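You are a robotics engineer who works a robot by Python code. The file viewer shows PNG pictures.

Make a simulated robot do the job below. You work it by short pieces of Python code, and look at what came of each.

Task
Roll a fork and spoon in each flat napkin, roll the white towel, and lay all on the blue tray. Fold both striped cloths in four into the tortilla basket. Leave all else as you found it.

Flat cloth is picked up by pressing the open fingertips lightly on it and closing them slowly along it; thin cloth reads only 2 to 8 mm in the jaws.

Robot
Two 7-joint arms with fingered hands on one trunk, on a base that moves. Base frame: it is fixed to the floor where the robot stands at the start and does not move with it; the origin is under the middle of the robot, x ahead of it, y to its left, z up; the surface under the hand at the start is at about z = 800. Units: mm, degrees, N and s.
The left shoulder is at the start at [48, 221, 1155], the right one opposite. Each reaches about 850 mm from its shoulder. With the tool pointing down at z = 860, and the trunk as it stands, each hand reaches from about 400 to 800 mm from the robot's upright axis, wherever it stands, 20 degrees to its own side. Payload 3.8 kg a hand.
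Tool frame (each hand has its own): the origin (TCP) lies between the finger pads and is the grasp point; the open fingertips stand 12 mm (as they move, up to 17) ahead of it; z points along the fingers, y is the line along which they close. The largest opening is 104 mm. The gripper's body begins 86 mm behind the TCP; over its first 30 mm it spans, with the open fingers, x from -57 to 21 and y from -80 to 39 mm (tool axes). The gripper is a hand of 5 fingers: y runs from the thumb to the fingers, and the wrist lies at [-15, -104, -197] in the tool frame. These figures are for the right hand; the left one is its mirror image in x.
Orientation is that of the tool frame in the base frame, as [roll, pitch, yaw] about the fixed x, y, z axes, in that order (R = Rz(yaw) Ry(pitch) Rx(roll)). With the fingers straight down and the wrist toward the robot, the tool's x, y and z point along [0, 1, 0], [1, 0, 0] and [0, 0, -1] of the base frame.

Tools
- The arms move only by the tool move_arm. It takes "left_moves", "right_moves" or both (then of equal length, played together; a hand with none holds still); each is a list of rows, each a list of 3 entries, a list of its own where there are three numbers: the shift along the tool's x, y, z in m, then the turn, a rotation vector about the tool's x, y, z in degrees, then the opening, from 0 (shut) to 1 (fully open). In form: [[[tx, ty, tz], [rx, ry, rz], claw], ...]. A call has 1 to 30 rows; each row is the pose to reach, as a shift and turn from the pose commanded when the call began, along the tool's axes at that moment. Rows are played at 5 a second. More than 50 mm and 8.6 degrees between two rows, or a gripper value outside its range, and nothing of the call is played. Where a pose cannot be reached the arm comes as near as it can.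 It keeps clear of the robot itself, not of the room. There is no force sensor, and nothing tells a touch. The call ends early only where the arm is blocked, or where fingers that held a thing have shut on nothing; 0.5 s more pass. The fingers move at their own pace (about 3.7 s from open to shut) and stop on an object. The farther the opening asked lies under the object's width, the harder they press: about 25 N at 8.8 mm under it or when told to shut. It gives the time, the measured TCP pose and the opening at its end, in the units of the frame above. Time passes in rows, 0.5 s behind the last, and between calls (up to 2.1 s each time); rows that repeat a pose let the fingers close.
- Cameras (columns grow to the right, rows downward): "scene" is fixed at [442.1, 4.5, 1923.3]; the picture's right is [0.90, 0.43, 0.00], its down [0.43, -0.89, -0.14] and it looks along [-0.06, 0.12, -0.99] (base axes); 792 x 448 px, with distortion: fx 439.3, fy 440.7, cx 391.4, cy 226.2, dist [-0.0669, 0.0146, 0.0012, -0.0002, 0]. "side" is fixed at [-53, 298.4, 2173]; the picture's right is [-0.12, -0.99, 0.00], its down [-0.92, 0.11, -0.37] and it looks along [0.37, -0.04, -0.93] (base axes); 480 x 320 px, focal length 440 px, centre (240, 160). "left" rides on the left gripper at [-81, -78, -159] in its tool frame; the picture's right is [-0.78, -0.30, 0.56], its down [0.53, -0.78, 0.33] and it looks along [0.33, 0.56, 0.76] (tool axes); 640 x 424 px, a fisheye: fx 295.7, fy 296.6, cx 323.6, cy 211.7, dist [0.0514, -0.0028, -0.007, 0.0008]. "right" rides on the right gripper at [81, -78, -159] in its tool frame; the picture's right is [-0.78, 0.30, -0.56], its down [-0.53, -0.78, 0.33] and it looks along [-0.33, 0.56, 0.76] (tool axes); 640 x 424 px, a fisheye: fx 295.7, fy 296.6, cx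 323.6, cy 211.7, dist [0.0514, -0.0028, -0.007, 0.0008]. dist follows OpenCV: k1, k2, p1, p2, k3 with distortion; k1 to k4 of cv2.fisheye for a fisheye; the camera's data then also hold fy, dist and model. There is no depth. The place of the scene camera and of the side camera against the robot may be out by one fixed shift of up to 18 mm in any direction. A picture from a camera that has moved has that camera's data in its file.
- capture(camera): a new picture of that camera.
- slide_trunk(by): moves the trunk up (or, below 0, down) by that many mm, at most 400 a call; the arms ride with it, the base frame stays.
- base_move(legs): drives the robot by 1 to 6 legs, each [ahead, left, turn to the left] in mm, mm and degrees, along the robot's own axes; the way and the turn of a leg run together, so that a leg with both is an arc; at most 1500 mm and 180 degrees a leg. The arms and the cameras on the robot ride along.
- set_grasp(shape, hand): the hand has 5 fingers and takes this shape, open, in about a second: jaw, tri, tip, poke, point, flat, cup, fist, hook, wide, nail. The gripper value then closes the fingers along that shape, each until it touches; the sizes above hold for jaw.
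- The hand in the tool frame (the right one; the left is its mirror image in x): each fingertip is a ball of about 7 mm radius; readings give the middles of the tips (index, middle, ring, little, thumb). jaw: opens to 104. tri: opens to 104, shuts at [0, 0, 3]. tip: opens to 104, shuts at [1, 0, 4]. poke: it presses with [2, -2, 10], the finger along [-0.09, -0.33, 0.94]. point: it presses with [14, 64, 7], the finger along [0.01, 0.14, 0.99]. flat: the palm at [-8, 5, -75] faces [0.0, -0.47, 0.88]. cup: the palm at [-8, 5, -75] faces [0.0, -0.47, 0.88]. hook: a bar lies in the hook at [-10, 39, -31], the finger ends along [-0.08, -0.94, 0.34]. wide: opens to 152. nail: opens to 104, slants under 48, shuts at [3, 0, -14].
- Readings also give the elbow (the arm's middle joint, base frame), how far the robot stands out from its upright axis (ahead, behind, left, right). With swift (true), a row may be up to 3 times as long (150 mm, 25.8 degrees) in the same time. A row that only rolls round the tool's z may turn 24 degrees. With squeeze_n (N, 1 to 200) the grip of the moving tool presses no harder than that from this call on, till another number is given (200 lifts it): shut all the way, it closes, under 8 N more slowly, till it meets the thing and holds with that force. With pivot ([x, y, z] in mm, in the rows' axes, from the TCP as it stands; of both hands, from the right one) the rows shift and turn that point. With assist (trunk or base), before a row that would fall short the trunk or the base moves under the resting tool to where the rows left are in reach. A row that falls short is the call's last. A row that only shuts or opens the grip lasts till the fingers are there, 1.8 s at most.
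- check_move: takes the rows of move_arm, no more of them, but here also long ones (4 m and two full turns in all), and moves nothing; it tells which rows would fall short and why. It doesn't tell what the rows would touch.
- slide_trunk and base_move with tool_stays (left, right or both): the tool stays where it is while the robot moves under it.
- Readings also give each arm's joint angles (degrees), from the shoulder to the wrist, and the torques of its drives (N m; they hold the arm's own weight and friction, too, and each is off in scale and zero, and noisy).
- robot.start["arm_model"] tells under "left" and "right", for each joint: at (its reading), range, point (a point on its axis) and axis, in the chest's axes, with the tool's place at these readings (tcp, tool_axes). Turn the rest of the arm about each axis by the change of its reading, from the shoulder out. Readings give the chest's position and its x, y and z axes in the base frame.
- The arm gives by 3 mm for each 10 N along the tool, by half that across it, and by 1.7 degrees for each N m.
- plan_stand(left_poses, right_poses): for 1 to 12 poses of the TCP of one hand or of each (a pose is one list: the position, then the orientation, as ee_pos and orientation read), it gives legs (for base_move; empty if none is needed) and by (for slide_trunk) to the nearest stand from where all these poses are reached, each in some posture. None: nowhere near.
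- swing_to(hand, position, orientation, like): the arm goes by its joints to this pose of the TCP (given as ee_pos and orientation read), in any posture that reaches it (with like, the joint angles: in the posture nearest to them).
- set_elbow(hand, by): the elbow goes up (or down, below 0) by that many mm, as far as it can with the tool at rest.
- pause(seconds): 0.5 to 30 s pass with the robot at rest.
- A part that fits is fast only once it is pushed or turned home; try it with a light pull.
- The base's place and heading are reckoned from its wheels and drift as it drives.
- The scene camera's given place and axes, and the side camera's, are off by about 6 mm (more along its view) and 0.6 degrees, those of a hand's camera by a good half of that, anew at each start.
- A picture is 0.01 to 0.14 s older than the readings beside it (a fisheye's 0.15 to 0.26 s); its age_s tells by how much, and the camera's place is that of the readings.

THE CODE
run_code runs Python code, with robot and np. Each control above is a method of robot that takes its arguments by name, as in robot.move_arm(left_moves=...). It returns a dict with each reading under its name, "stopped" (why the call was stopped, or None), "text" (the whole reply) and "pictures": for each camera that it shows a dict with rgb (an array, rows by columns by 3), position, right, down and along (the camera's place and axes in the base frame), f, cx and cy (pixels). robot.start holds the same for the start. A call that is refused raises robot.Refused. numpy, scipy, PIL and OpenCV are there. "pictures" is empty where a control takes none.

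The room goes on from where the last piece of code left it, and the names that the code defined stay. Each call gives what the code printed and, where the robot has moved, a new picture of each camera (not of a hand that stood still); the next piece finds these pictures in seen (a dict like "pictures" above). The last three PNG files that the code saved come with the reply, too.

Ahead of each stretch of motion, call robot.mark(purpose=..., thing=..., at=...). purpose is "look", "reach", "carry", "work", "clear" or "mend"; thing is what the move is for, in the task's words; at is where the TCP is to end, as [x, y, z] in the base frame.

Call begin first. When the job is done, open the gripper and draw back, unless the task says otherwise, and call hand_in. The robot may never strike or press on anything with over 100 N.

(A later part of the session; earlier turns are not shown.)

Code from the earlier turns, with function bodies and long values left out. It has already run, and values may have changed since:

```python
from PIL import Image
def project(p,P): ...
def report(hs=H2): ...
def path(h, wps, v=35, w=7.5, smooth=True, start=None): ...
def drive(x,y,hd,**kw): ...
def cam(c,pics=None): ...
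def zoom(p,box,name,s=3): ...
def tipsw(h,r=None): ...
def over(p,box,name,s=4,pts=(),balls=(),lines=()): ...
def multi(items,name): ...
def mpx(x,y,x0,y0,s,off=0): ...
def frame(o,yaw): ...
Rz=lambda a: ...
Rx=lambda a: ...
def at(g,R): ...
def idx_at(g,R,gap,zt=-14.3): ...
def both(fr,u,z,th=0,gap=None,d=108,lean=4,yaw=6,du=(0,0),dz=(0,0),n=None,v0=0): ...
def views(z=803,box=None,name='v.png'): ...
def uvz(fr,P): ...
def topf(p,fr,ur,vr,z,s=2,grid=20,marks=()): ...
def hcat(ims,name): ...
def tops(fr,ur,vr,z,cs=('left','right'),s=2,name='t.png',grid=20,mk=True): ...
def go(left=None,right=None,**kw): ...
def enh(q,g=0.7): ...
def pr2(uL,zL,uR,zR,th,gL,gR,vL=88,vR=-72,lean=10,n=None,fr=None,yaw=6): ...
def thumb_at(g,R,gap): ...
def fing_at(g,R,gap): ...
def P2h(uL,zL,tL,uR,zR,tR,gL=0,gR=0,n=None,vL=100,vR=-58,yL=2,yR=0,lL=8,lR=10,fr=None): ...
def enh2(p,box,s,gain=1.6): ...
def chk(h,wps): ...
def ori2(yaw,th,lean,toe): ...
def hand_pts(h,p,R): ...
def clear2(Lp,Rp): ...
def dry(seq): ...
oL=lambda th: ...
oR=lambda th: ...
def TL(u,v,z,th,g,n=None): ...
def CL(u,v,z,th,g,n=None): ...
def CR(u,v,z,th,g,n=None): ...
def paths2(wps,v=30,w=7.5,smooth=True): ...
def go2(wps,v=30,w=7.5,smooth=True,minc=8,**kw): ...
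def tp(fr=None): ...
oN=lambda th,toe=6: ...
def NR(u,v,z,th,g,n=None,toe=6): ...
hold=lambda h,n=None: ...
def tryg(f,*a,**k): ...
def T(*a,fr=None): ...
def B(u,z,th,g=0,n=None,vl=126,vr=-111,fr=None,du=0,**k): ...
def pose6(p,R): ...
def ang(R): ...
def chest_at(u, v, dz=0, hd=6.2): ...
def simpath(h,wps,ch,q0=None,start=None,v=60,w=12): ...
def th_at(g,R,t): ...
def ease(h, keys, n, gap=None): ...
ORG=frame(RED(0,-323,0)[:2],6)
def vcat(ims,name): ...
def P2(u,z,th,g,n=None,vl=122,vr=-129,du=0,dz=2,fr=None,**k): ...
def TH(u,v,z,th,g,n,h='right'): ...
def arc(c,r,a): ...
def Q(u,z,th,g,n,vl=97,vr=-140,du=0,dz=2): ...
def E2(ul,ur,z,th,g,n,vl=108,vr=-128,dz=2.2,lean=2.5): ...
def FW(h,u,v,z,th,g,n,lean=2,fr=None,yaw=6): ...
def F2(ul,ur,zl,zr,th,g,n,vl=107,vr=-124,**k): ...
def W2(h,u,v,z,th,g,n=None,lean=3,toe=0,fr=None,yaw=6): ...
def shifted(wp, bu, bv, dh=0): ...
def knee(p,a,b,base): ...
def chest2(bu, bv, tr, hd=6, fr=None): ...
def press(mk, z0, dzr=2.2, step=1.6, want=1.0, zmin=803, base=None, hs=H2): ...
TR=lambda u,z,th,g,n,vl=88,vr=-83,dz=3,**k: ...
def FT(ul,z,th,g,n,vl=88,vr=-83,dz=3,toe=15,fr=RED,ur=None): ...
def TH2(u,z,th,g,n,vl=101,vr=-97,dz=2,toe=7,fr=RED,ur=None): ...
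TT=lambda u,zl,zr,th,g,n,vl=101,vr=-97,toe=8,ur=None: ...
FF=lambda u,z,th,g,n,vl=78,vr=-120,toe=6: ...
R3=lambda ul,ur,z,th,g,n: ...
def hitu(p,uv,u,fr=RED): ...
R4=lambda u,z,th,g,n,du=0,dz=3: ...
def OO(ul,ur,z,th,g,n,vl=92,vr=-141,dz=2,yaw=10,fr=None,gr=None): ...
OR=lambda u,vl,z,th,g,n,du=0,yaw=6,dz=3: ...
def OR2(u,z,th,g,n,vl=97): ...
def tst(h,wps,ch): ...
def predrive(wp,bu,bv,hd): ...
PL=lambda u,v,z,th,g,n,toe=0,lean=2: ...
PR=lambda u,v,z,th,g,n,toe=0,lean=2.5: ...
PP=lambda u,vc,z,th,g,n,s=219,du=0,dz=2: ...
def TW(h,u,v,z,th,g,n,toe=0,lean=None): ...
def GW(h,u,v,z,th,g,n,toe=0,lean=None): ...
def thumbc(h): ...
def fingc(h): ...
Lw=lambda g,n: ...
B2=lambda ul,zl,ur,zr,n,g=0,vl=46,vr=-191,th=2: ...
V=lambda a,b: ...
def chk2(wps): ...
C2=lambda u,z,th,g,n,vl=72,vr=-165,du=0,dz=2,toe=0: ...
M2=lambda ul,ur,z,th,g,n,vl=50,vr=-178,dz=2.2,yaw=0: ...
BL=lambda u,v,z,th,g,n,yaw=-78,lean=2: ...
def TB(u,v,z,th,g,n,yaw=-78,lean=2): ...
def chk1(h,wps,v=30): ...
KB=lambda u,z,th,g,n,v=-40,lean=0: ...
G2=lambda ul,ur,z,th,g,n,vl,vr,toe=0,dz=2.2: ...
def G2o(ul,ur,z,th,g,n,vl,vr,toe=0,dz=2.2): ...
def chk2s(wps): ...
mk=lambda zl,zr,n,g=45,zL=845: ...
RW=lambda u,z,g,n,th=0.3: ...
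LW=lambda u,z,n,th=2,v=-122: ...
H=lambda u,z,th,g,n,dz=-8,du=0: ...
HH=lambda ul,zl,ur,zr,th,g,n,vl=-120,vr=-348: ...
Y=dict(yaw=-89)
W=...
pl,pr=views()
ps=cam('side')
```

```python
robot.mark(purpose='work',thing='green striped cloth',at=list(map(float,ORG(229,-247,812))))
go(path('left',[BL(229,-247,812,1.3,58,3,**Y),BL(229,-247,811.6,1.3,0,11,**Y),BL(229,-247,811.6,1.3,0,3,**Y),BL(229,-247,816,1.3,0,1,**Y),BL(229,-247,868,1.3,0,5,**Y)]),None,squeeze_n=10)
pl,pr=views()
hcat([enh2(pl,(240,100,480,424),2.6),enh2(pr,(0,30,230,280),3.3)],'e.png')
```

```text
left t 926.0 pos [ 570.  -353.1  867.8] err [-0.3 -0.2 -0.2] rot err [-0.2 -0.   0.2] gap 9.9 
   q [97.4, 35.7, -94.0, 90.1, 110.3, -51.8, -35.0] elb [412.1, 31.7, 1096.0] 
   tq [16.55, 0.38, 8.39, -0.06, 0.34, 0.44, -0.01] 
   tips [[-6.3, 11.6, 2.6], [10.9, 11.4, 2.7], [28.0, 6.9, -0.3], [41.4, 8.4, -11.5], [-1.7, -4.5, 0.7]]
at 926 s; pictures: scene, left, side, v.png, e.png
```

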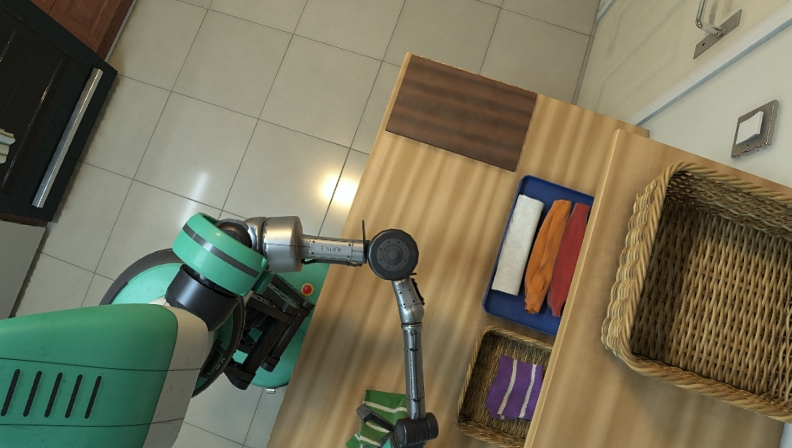

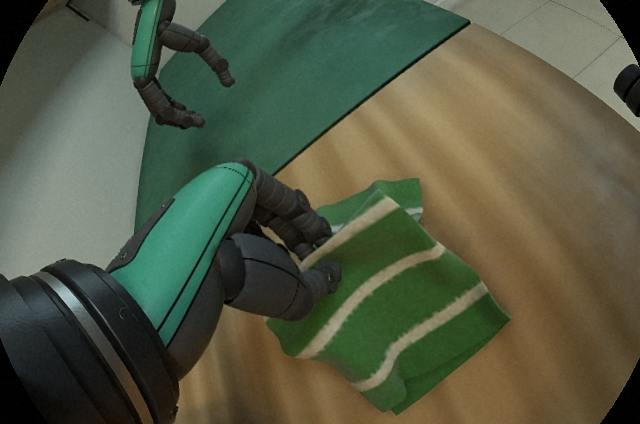

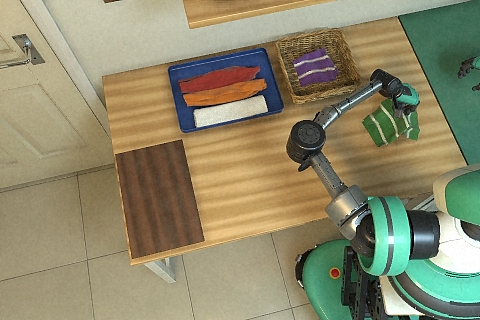

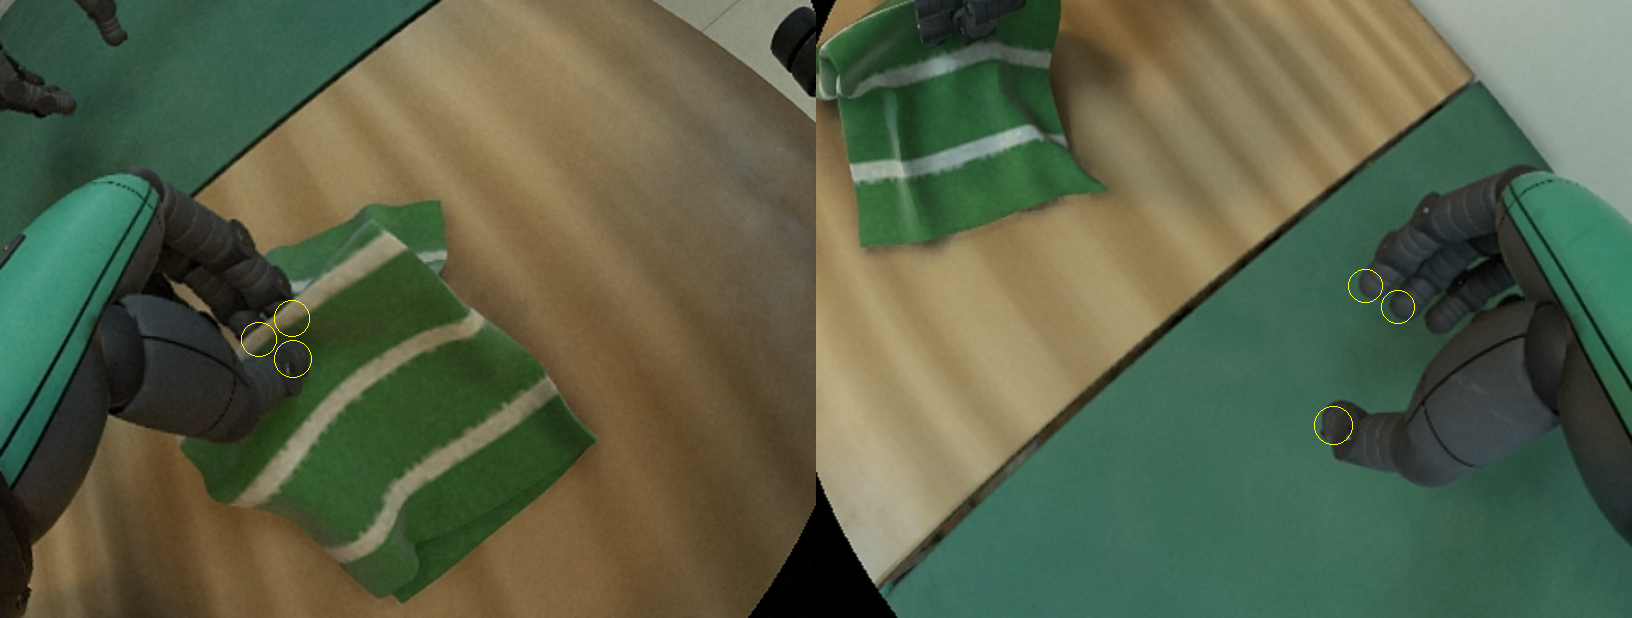

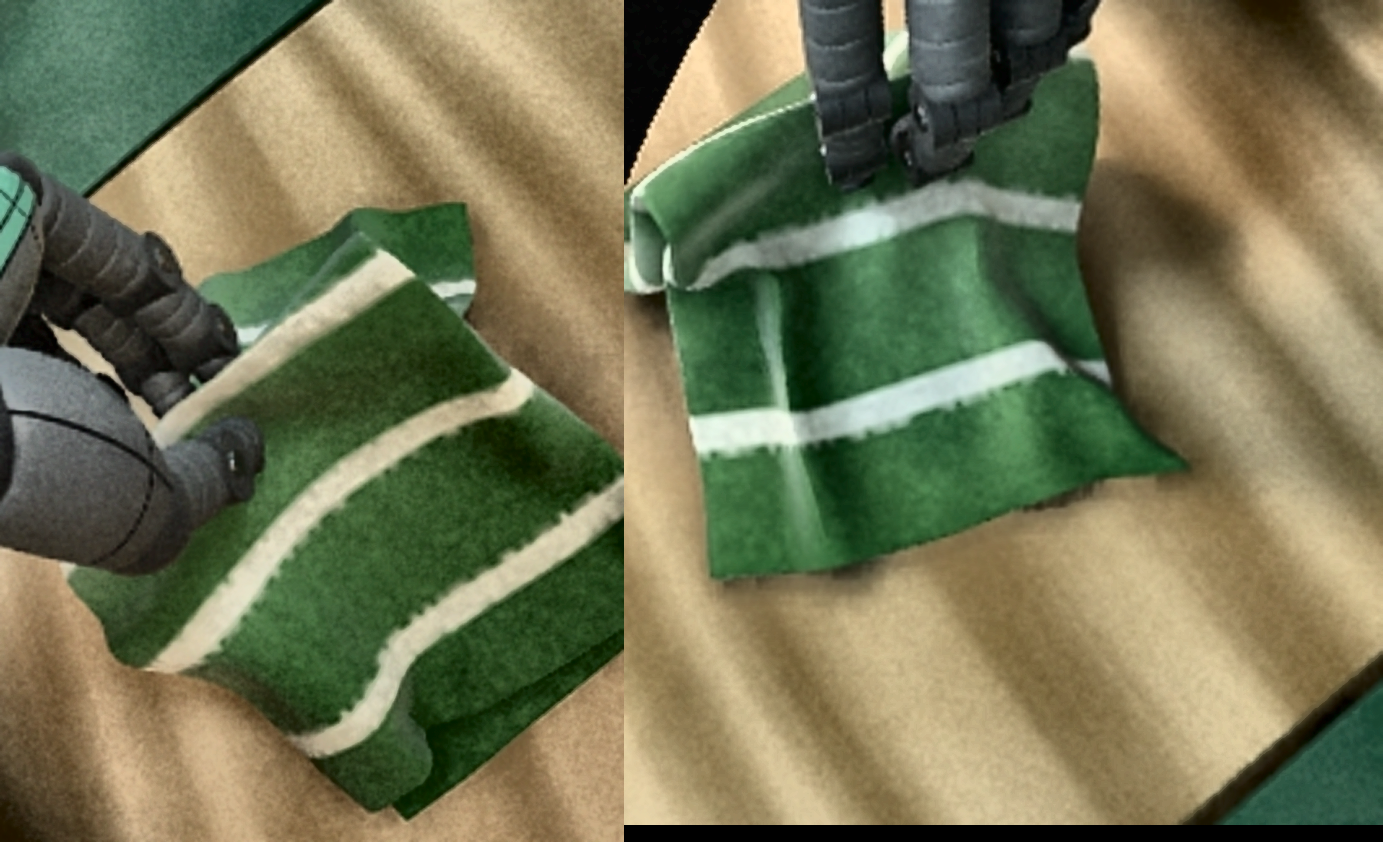

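```python
report(); tp(ORG)
views()
Image.fromarray(cam('scene')['rgb']).resize((1584,896),Image.LANCZOS).save('sc.png')
Image.fromarray(cam('side')['rgb']).resize((1440,960),Image.LANCZOS).save('sd.png')
```

```text
left t 926.0 pos [ 570.  -353.1  867.8] err [-0.3 -0.2 -0.2] rot err [-0.2 -0.   0.2] gap 9.9 
   q [97.4, 35.7, -94.0, 90.1, 110.3, -51.8, -35.0] elb [412.1, 31.7, 1096.0] 
   tq [16.55, 0.38, 8.39, -0.06, 0.34, 0.44, -0.01] 
   tips [[-6.3, 11.6, 2.6], [10.9, 11.4, 2.7], [28.0, 6.9, -0.3], [41.4, 8.4, -11.5], [-1.7, -4.5, 0.7]]
right t 926.0 pos [ 637.2 -599.3  904.6] err [-0.3  1.  -0.4] rot err [0.1 0.  0.2] gap 44.8 
   q [95.9, 55.6, -85.4, 86.1, 91.9, -53.8, -3.1] elb [238.8, -765.2, 1098.9] 
   tq [11.57, 1.31, 11.1, -1.11, -0.2, 0.26, 0.03] 
   tips [[6.6, 29.1, 4.6], [-11.1, 29.2, 4.0], [-28.1, 30.0, -0.5], [-41.9, 32.4, -11.7], [0.0, -30.3, 2.7]]
left [[221.3, -258.2, 865.7], [238.4, -259.5, 865.0], [256.0, -256.4, 867.3], [227.3, -242.5, 867.0]]
right [[295.0, -483.0, 900.3], [300.9, -499.7, 900.1], [307.3, -515.7, 903.8], [241.1, -508.8, 901.9]]
at 926 s; pictures: v.png, sc.png, sd.png
```

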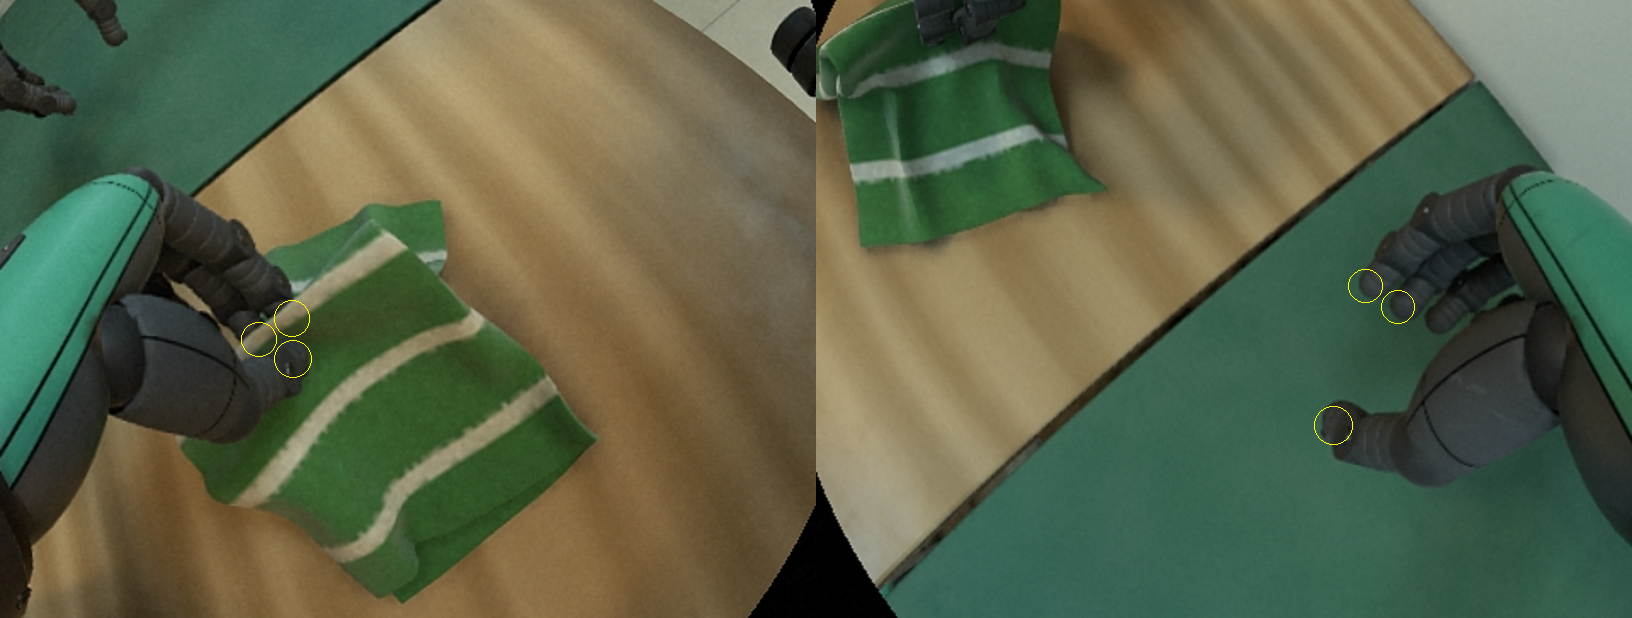

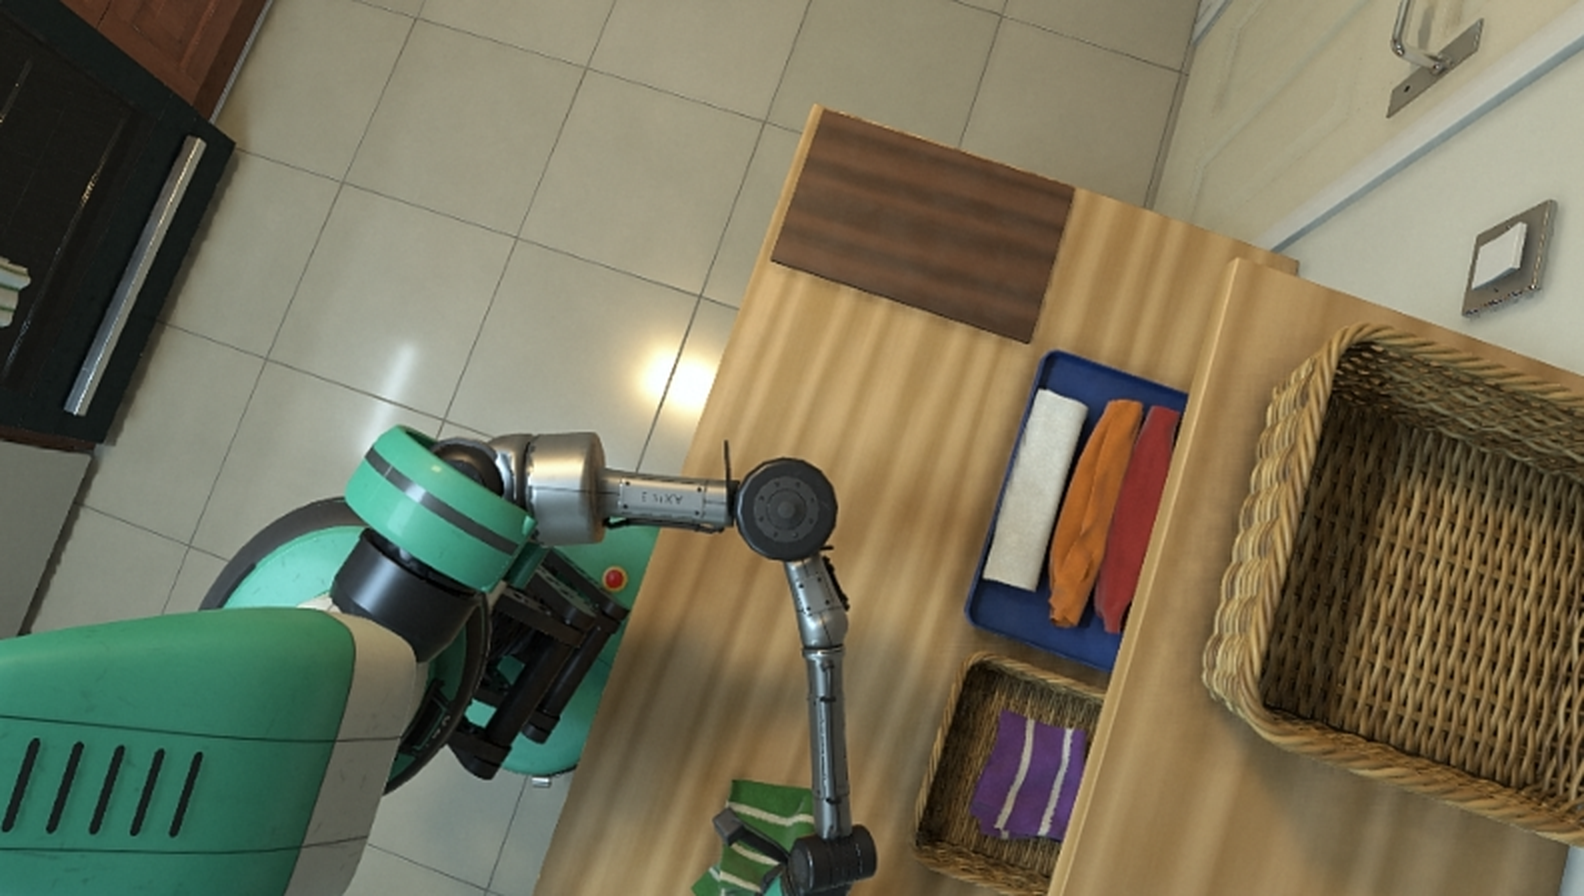

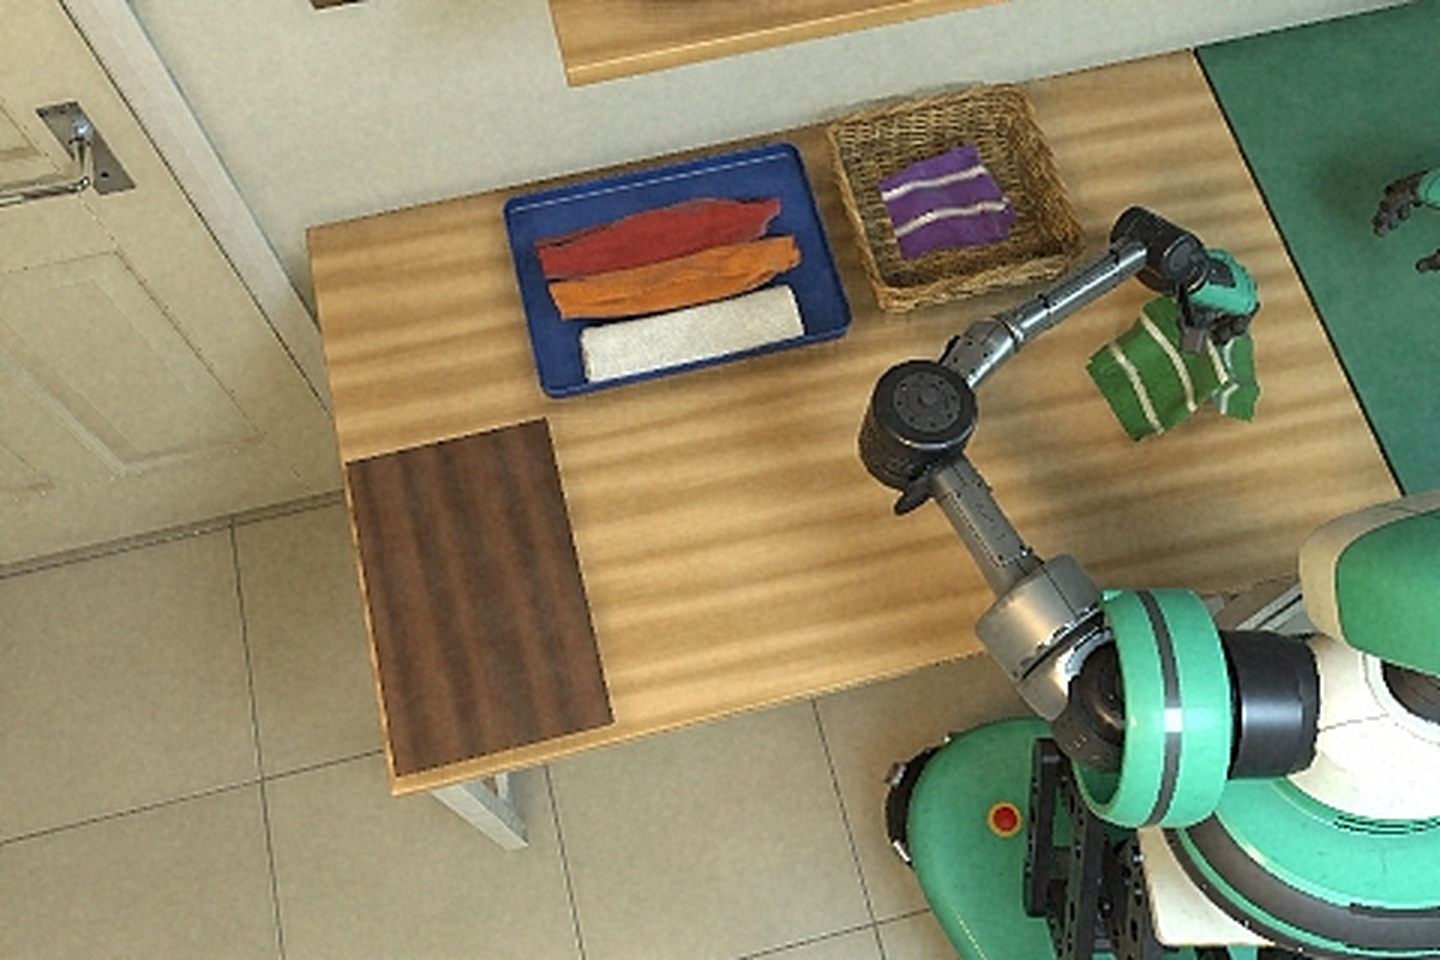

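```python
W=[BL(229,-247,945,1,0,4,yaw=-89,lean=1),BL(270,-190,1005,2,0,6,yaw=-50,lean=0),BL(380,-50,1020,6,0,8,yaw=2,lean=0),KB(400,1018,7,0,2)]
chk1('left',W)
chk1('left',W+[KB(422,995,7,0,2),KB(424,958,6,0,2),KB(436,938,5,0,2),KB(505,868,5,0,4),KB(525,848,5,0,2),KB(533,840,10,0,2),KB(546,843,13,0,2)])
```

```text
20 rows every row is in reach
36 rows every row is in reach
at 926 s; pictures: scene, side
```

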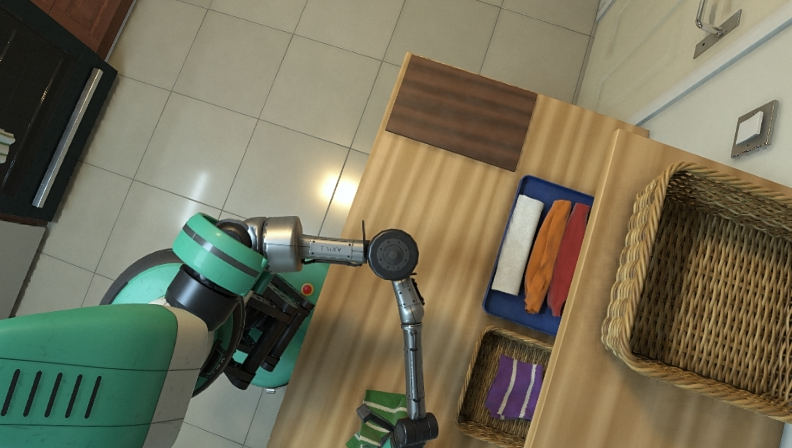

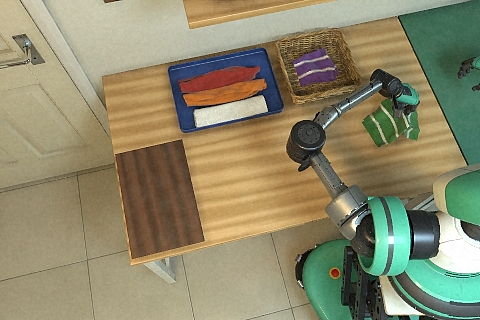

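```python
W=[BL(229,-247,945,1,0,5,yaw=-89,lean=1),BL(255,-190,995,2,0,6,yaw=-50,lean=0),BL(325,-48,1005,5,0,9,yaw=4,lean=0)]
robot.mark(purpose='carry',thing='green striped cloth',at=list(map(float,W[-1][0])))
go(path('left',W,v=30),None,squeeze_n=10)
report(['left']); tp(ORG)
pl,pr=views()
Image.fromarray(cam('scene')['rgb']).crop((340,280,600,448)).resize((1300,840),Image.LANCZOS).save('sc.png')
Image.fromarray(cam('side')['rgb']).crop((250,10,430,150)).resize((1260,980),Image.LANCZOS).save('sd.png')
```

```text
left t 930.5 pos [ 645.6 -145.3 1004.8] err [ 0.6 -0.3 -0.2] rot err [0.1 0.2 0. ] gap 9.9 
   q [126.5, 58.3, -105.8, 112.2, 66.2, -73.7, 69.2] elb [334.0, 130.0, 1180.0] 
   tq [13.04, -1.45, 7.84, -1.73, -0.85, 0.14, -0.05] 
   tips [[-6.3, 11.6, 2.6], [10.9, 11.4, 2.7], [28.0, 6.9, -0.3], [41.4, 8.4, -11.5], [0.2, -4.9, 0.2]]
left t 930.5 pos [ 645.6 -145.3 1004.8] err [ 0.6 -0.3 -0.2] rot err [0.1 0.2 0. ] gap 9.9 
   q [126.5, 58.3, -105.8, 112.2, 66.2, -73.7, 69.2] elb [334.0, 130.0, 1180.0] 
   tq [13.04, -1.45, 7.84, -1.73, -0.85, 0.14, -0.05] 
   tips [[-6.3, 11.6, 2.6], [10.9, 11.4, 2.7], [28.0, 6.9, -0.3], [41.4, 8.4, -11.5], [0.2, -4.9, 0.2]]
left [[337.1, -55.1, 1003.2], [337.5, -37.9, 1003.1], [333.4, -20.6, 1005.7], [320.7, -48.0, 1004.2]]
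right [[295.2, -483.0, 900.3], [301.1, -499.7, 900.1], [307.5, -515.7, 903.8], [241.3, -508.9, 901.9]]
at 932 s; pictures: scene, left, side, v.png, sc.png, sd.png
```

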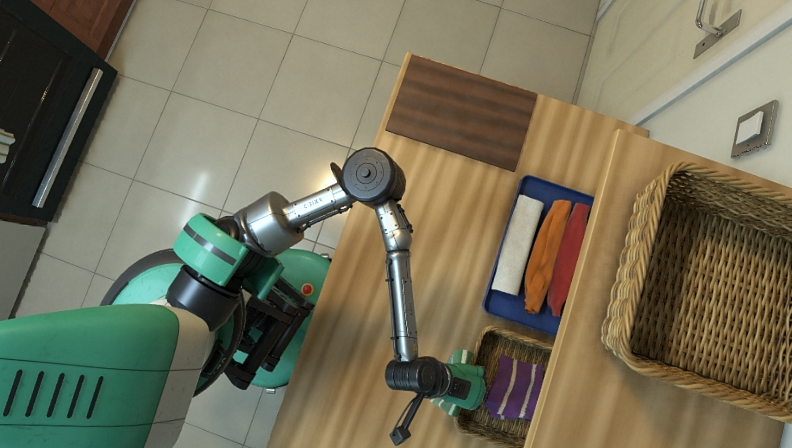

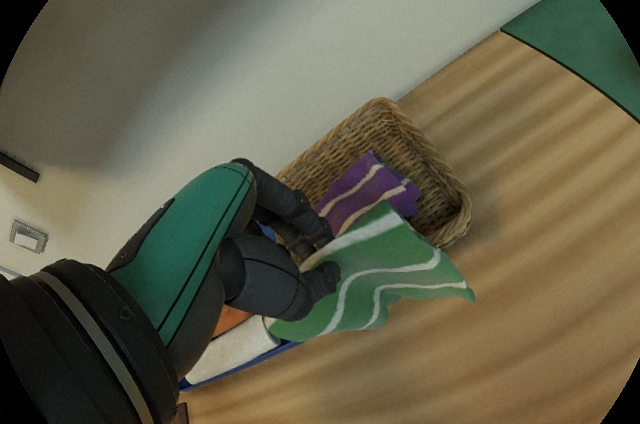

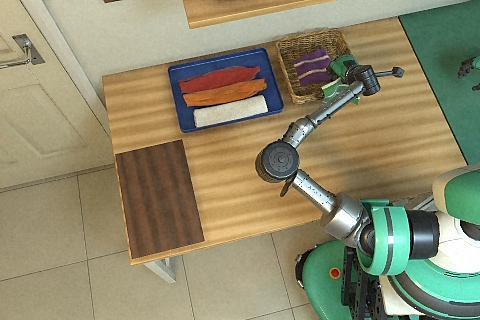

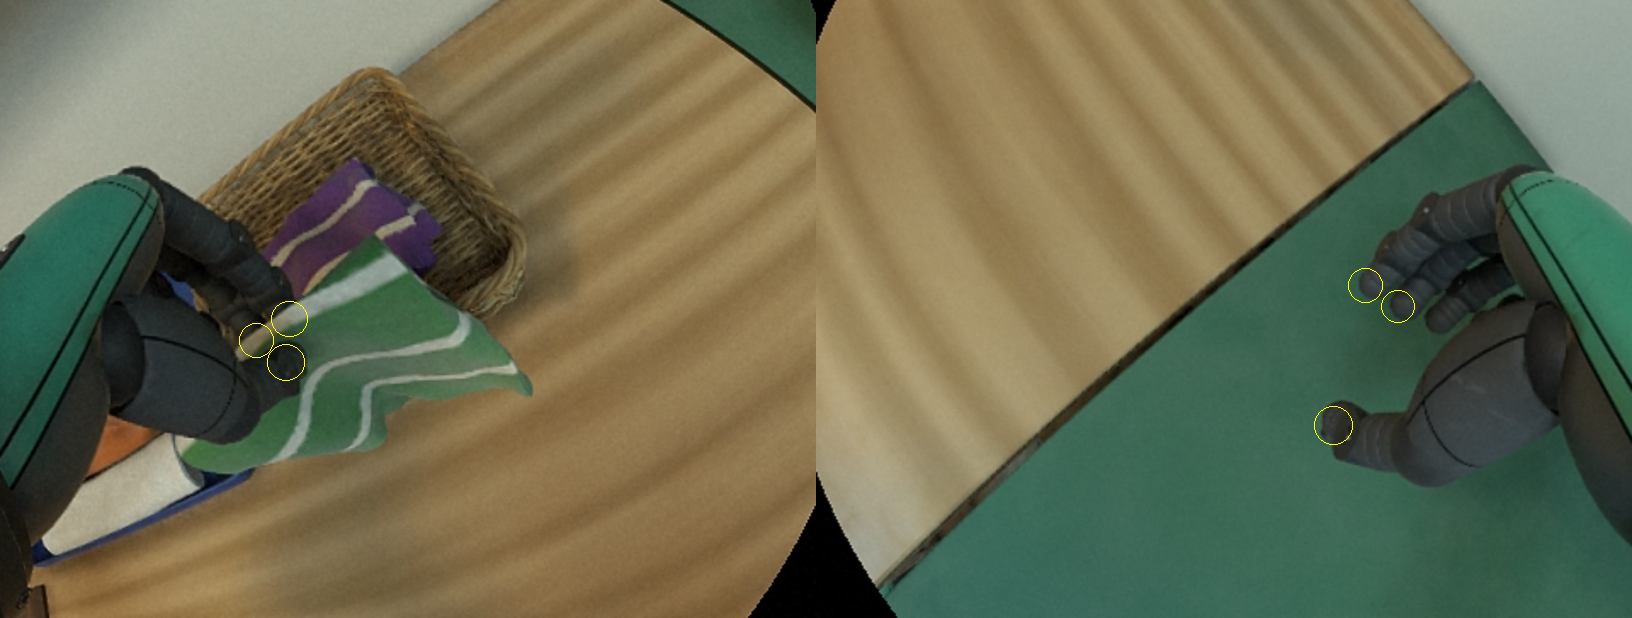

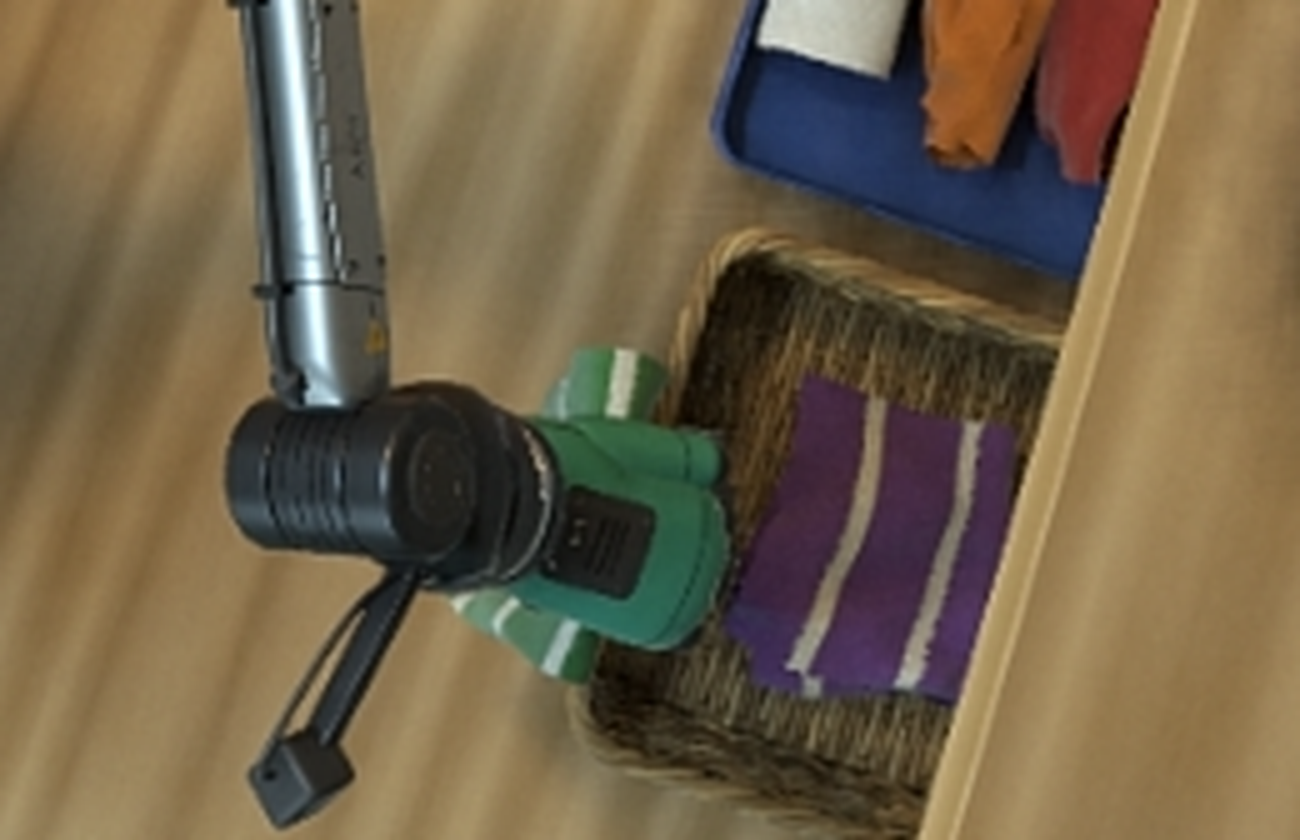

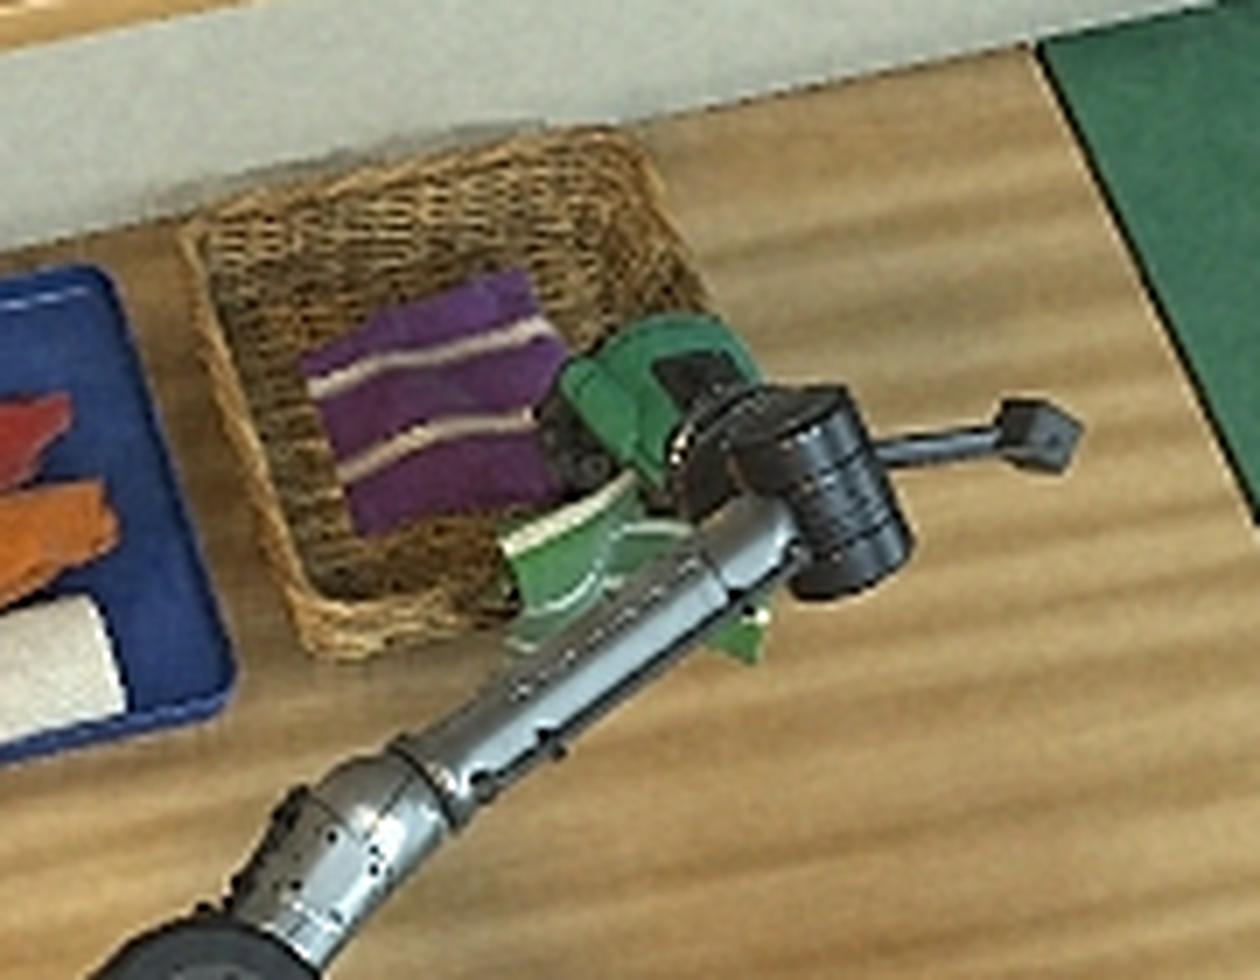

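```python
pr=cam('right'); pl=cam('left')
Image.fromarray(pr['rgb']).resize((1280,848),Image.LANCZOS).save('r.png')
Image.fromarray(pl['rgb']).crop((240,120,500,360)).resize((1300,1200),Image.LANCZOS).save('l.png')
for q in [(325,-48,1005),(325,-48,880),(370,-100,873)]:
    print(q,project(pr,ORG(*q)),project(pl,ORG(*q)))
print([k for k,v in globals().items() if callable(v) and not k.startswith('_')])
```

```text
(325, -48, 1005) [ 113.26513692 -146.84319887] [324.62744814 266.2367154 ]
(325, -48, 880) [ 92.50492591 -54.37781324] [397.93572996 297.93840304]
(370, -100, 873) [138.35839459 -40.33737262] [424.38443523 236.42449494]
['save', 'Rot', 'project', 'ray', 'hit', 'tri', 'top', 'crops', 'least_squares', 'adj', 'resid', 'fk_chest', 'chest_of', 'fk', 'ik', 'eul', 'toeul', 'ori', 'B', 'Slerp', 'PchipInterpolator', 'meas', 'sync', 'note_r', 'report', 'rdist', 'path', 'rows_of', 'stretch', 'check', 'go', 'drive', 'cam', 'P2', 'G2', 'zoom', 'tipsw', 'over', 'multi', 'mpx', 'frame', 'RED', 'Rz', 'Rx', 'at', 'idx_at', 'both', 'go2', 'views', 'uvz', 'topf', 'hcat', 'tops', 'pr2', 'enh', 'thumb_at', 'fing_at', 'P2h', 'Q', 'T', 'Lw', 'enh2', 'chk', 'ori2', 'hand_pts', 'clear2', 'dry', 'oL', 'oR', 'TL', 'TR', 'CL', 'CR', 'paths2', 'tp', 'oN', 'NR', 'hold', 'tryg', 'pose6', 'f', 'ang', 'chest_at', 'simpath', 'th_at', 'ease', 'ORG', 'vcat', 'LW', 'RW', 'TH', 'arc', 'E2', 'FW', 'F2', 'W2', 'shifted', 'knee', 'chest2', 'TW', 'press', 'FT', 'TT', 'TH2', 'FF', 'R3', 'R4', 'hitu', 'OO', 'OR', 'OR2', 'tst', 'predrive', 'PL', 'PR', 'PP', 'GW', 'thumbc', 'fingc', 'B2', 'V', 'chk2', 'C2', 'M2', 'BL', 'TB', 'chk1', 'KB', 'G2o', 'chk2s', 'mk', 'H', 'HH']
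at 933 s; pictures: r.png, l.png
```

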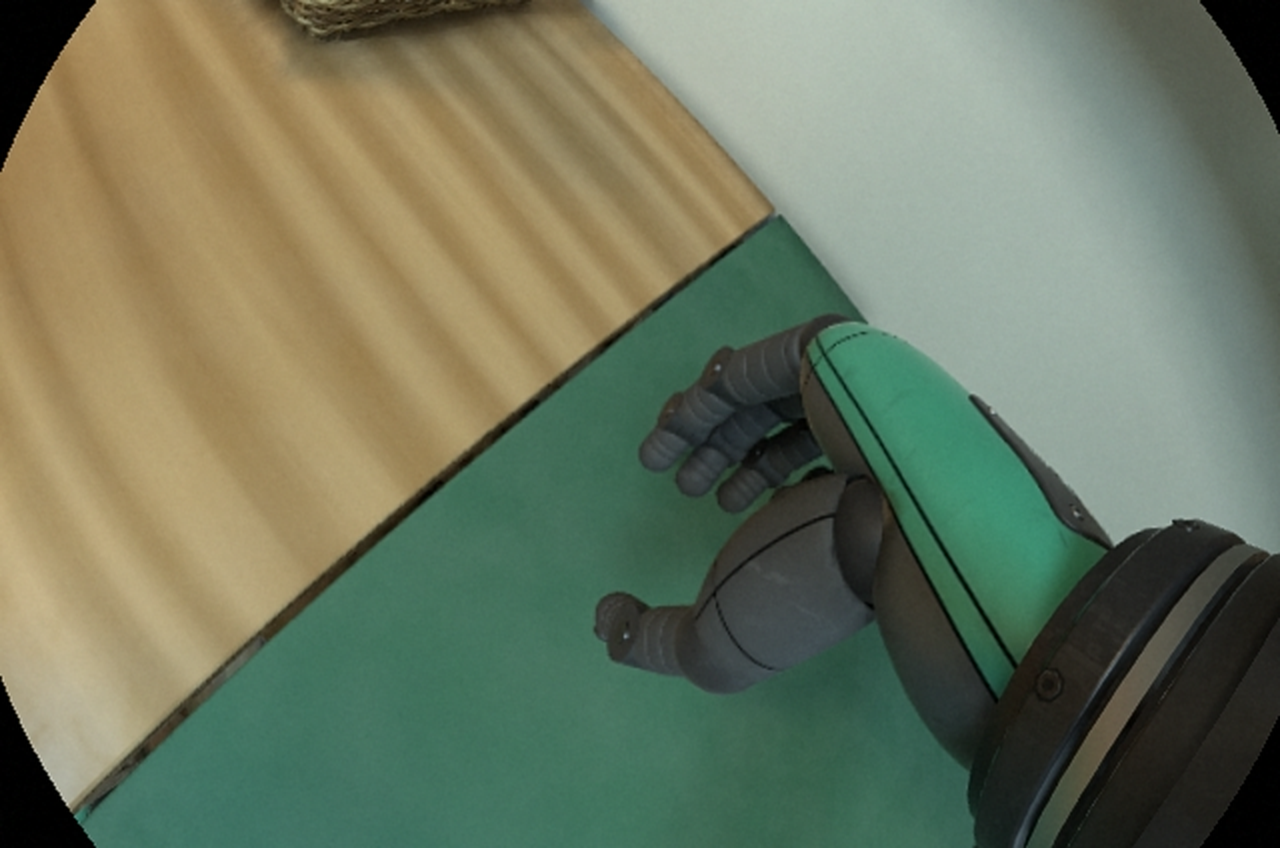

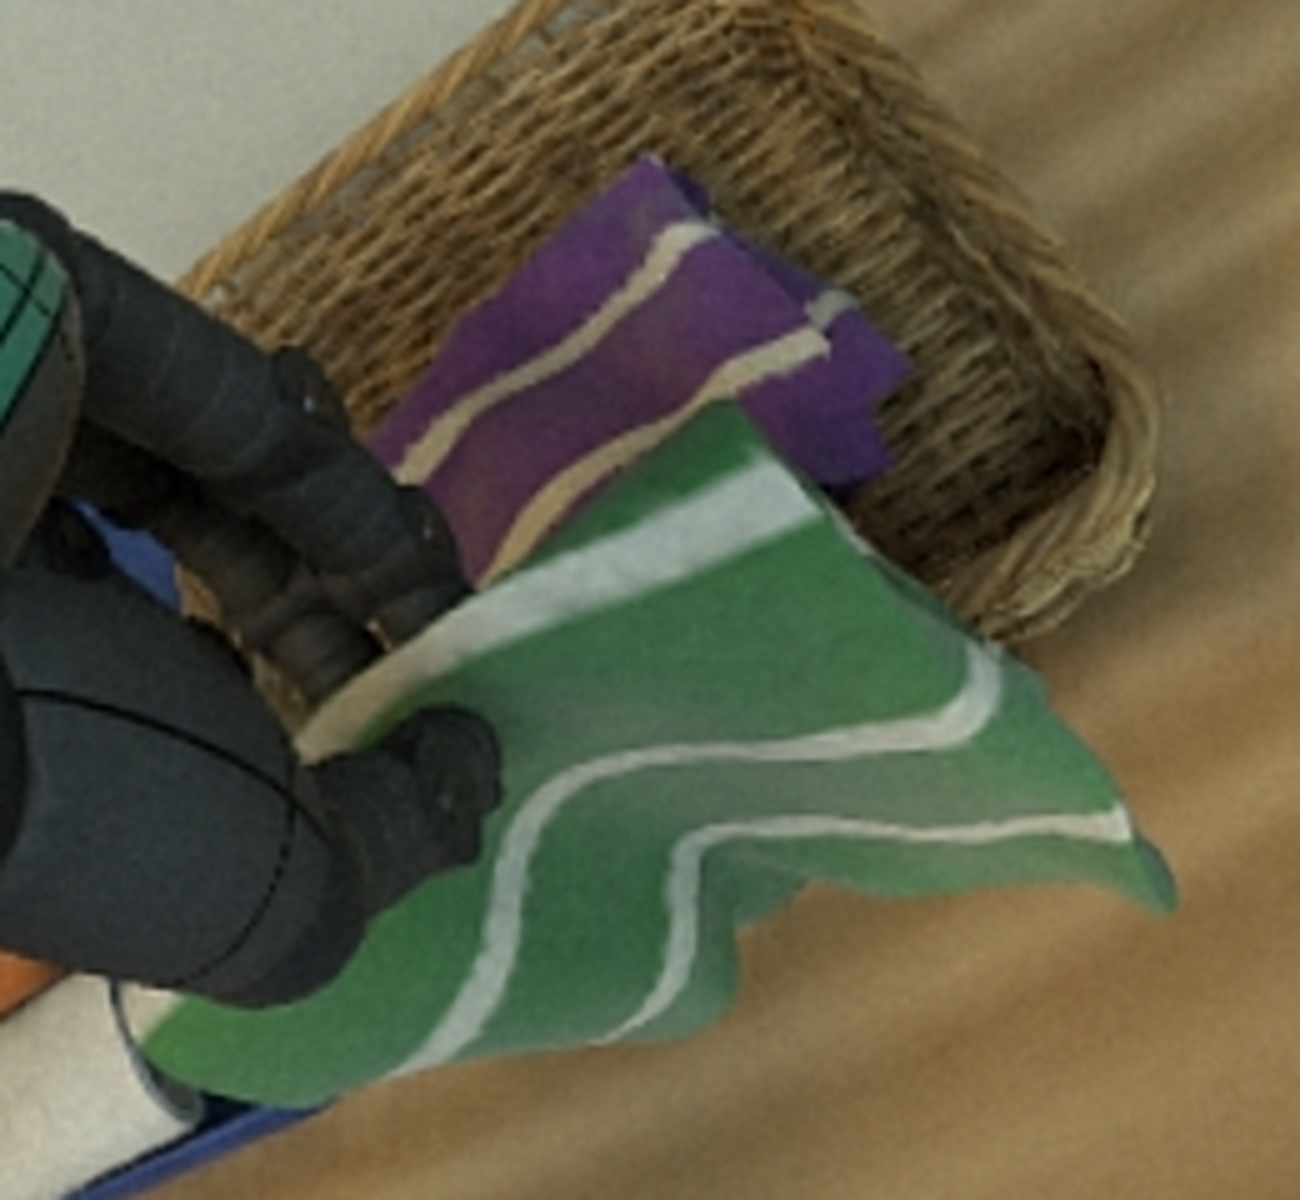

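```python
W=[KB(324,950,5,0,3,v=-46),KB(350,922,5,0,2,v=-45),KB(400,908,5,0,3,v=-44),KB(450,897,5,0,3,v=-44)]
chk1('left',W)
robot.mark(purpose='carry',thing='green striped cloth',at=list(map(float,W[-1][0])))
go(path('left',W,v=30),None,squeeze_n=10)
tp(ORG)
pl=cam('left')
Image.fromarray(pl['rgb']).crop((200,80,640,424)).resize((1320,1032),Image.LANCZOS).save('l.png')
Image.fromarray(cam('scene')['rgb']).crop((340,280,600,448)).resize((1300,840),Image.LANCZOS).save('sc.png')
Image.fromarray(cam('side')['rgb']).crop((250,10,430,150)).resize((1260,980),Image.LANCZOS).save('sd.png')
```

```text
11 rows every row is in reach
left t 935.3 pos [ 769.4 -128.8  896.7] err [ 0.5 -0.8 -0.3] rot err [-0.1 -0.1 -0.1] gap 9.9 
   q [111.5, 44.2, -110.2, 81.7, 61.7, -54.6, 64.6] elb [390.0, 71.7, 1143.1] 
   tq [17.55, -0.07, 7.51, -1.56, -0.71, 0.28, 0.02] 
   tips [[-5.9, 10.1, 3.0], [10.9, 11.4, 2.7], [28.0, 6.9, -0.3], [41.4, 8.4, -11.5], [0.2, -4.9, 0.2]]
left [[460.7, -50.8, 894.6], [462.0, -34.0, 895.0], [457.3, -16.9, 897.6], [445.5, -44.7, 896.1]]
right [[295.1, -483.0, 900.4], [301.0, -499.7, 900.2], [307.4, -515.7, 903.9], [241.2, -508.9, 902.0]]
at 935 s; pictures: scene, left, side, l.png, sc.png, sd.png
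```

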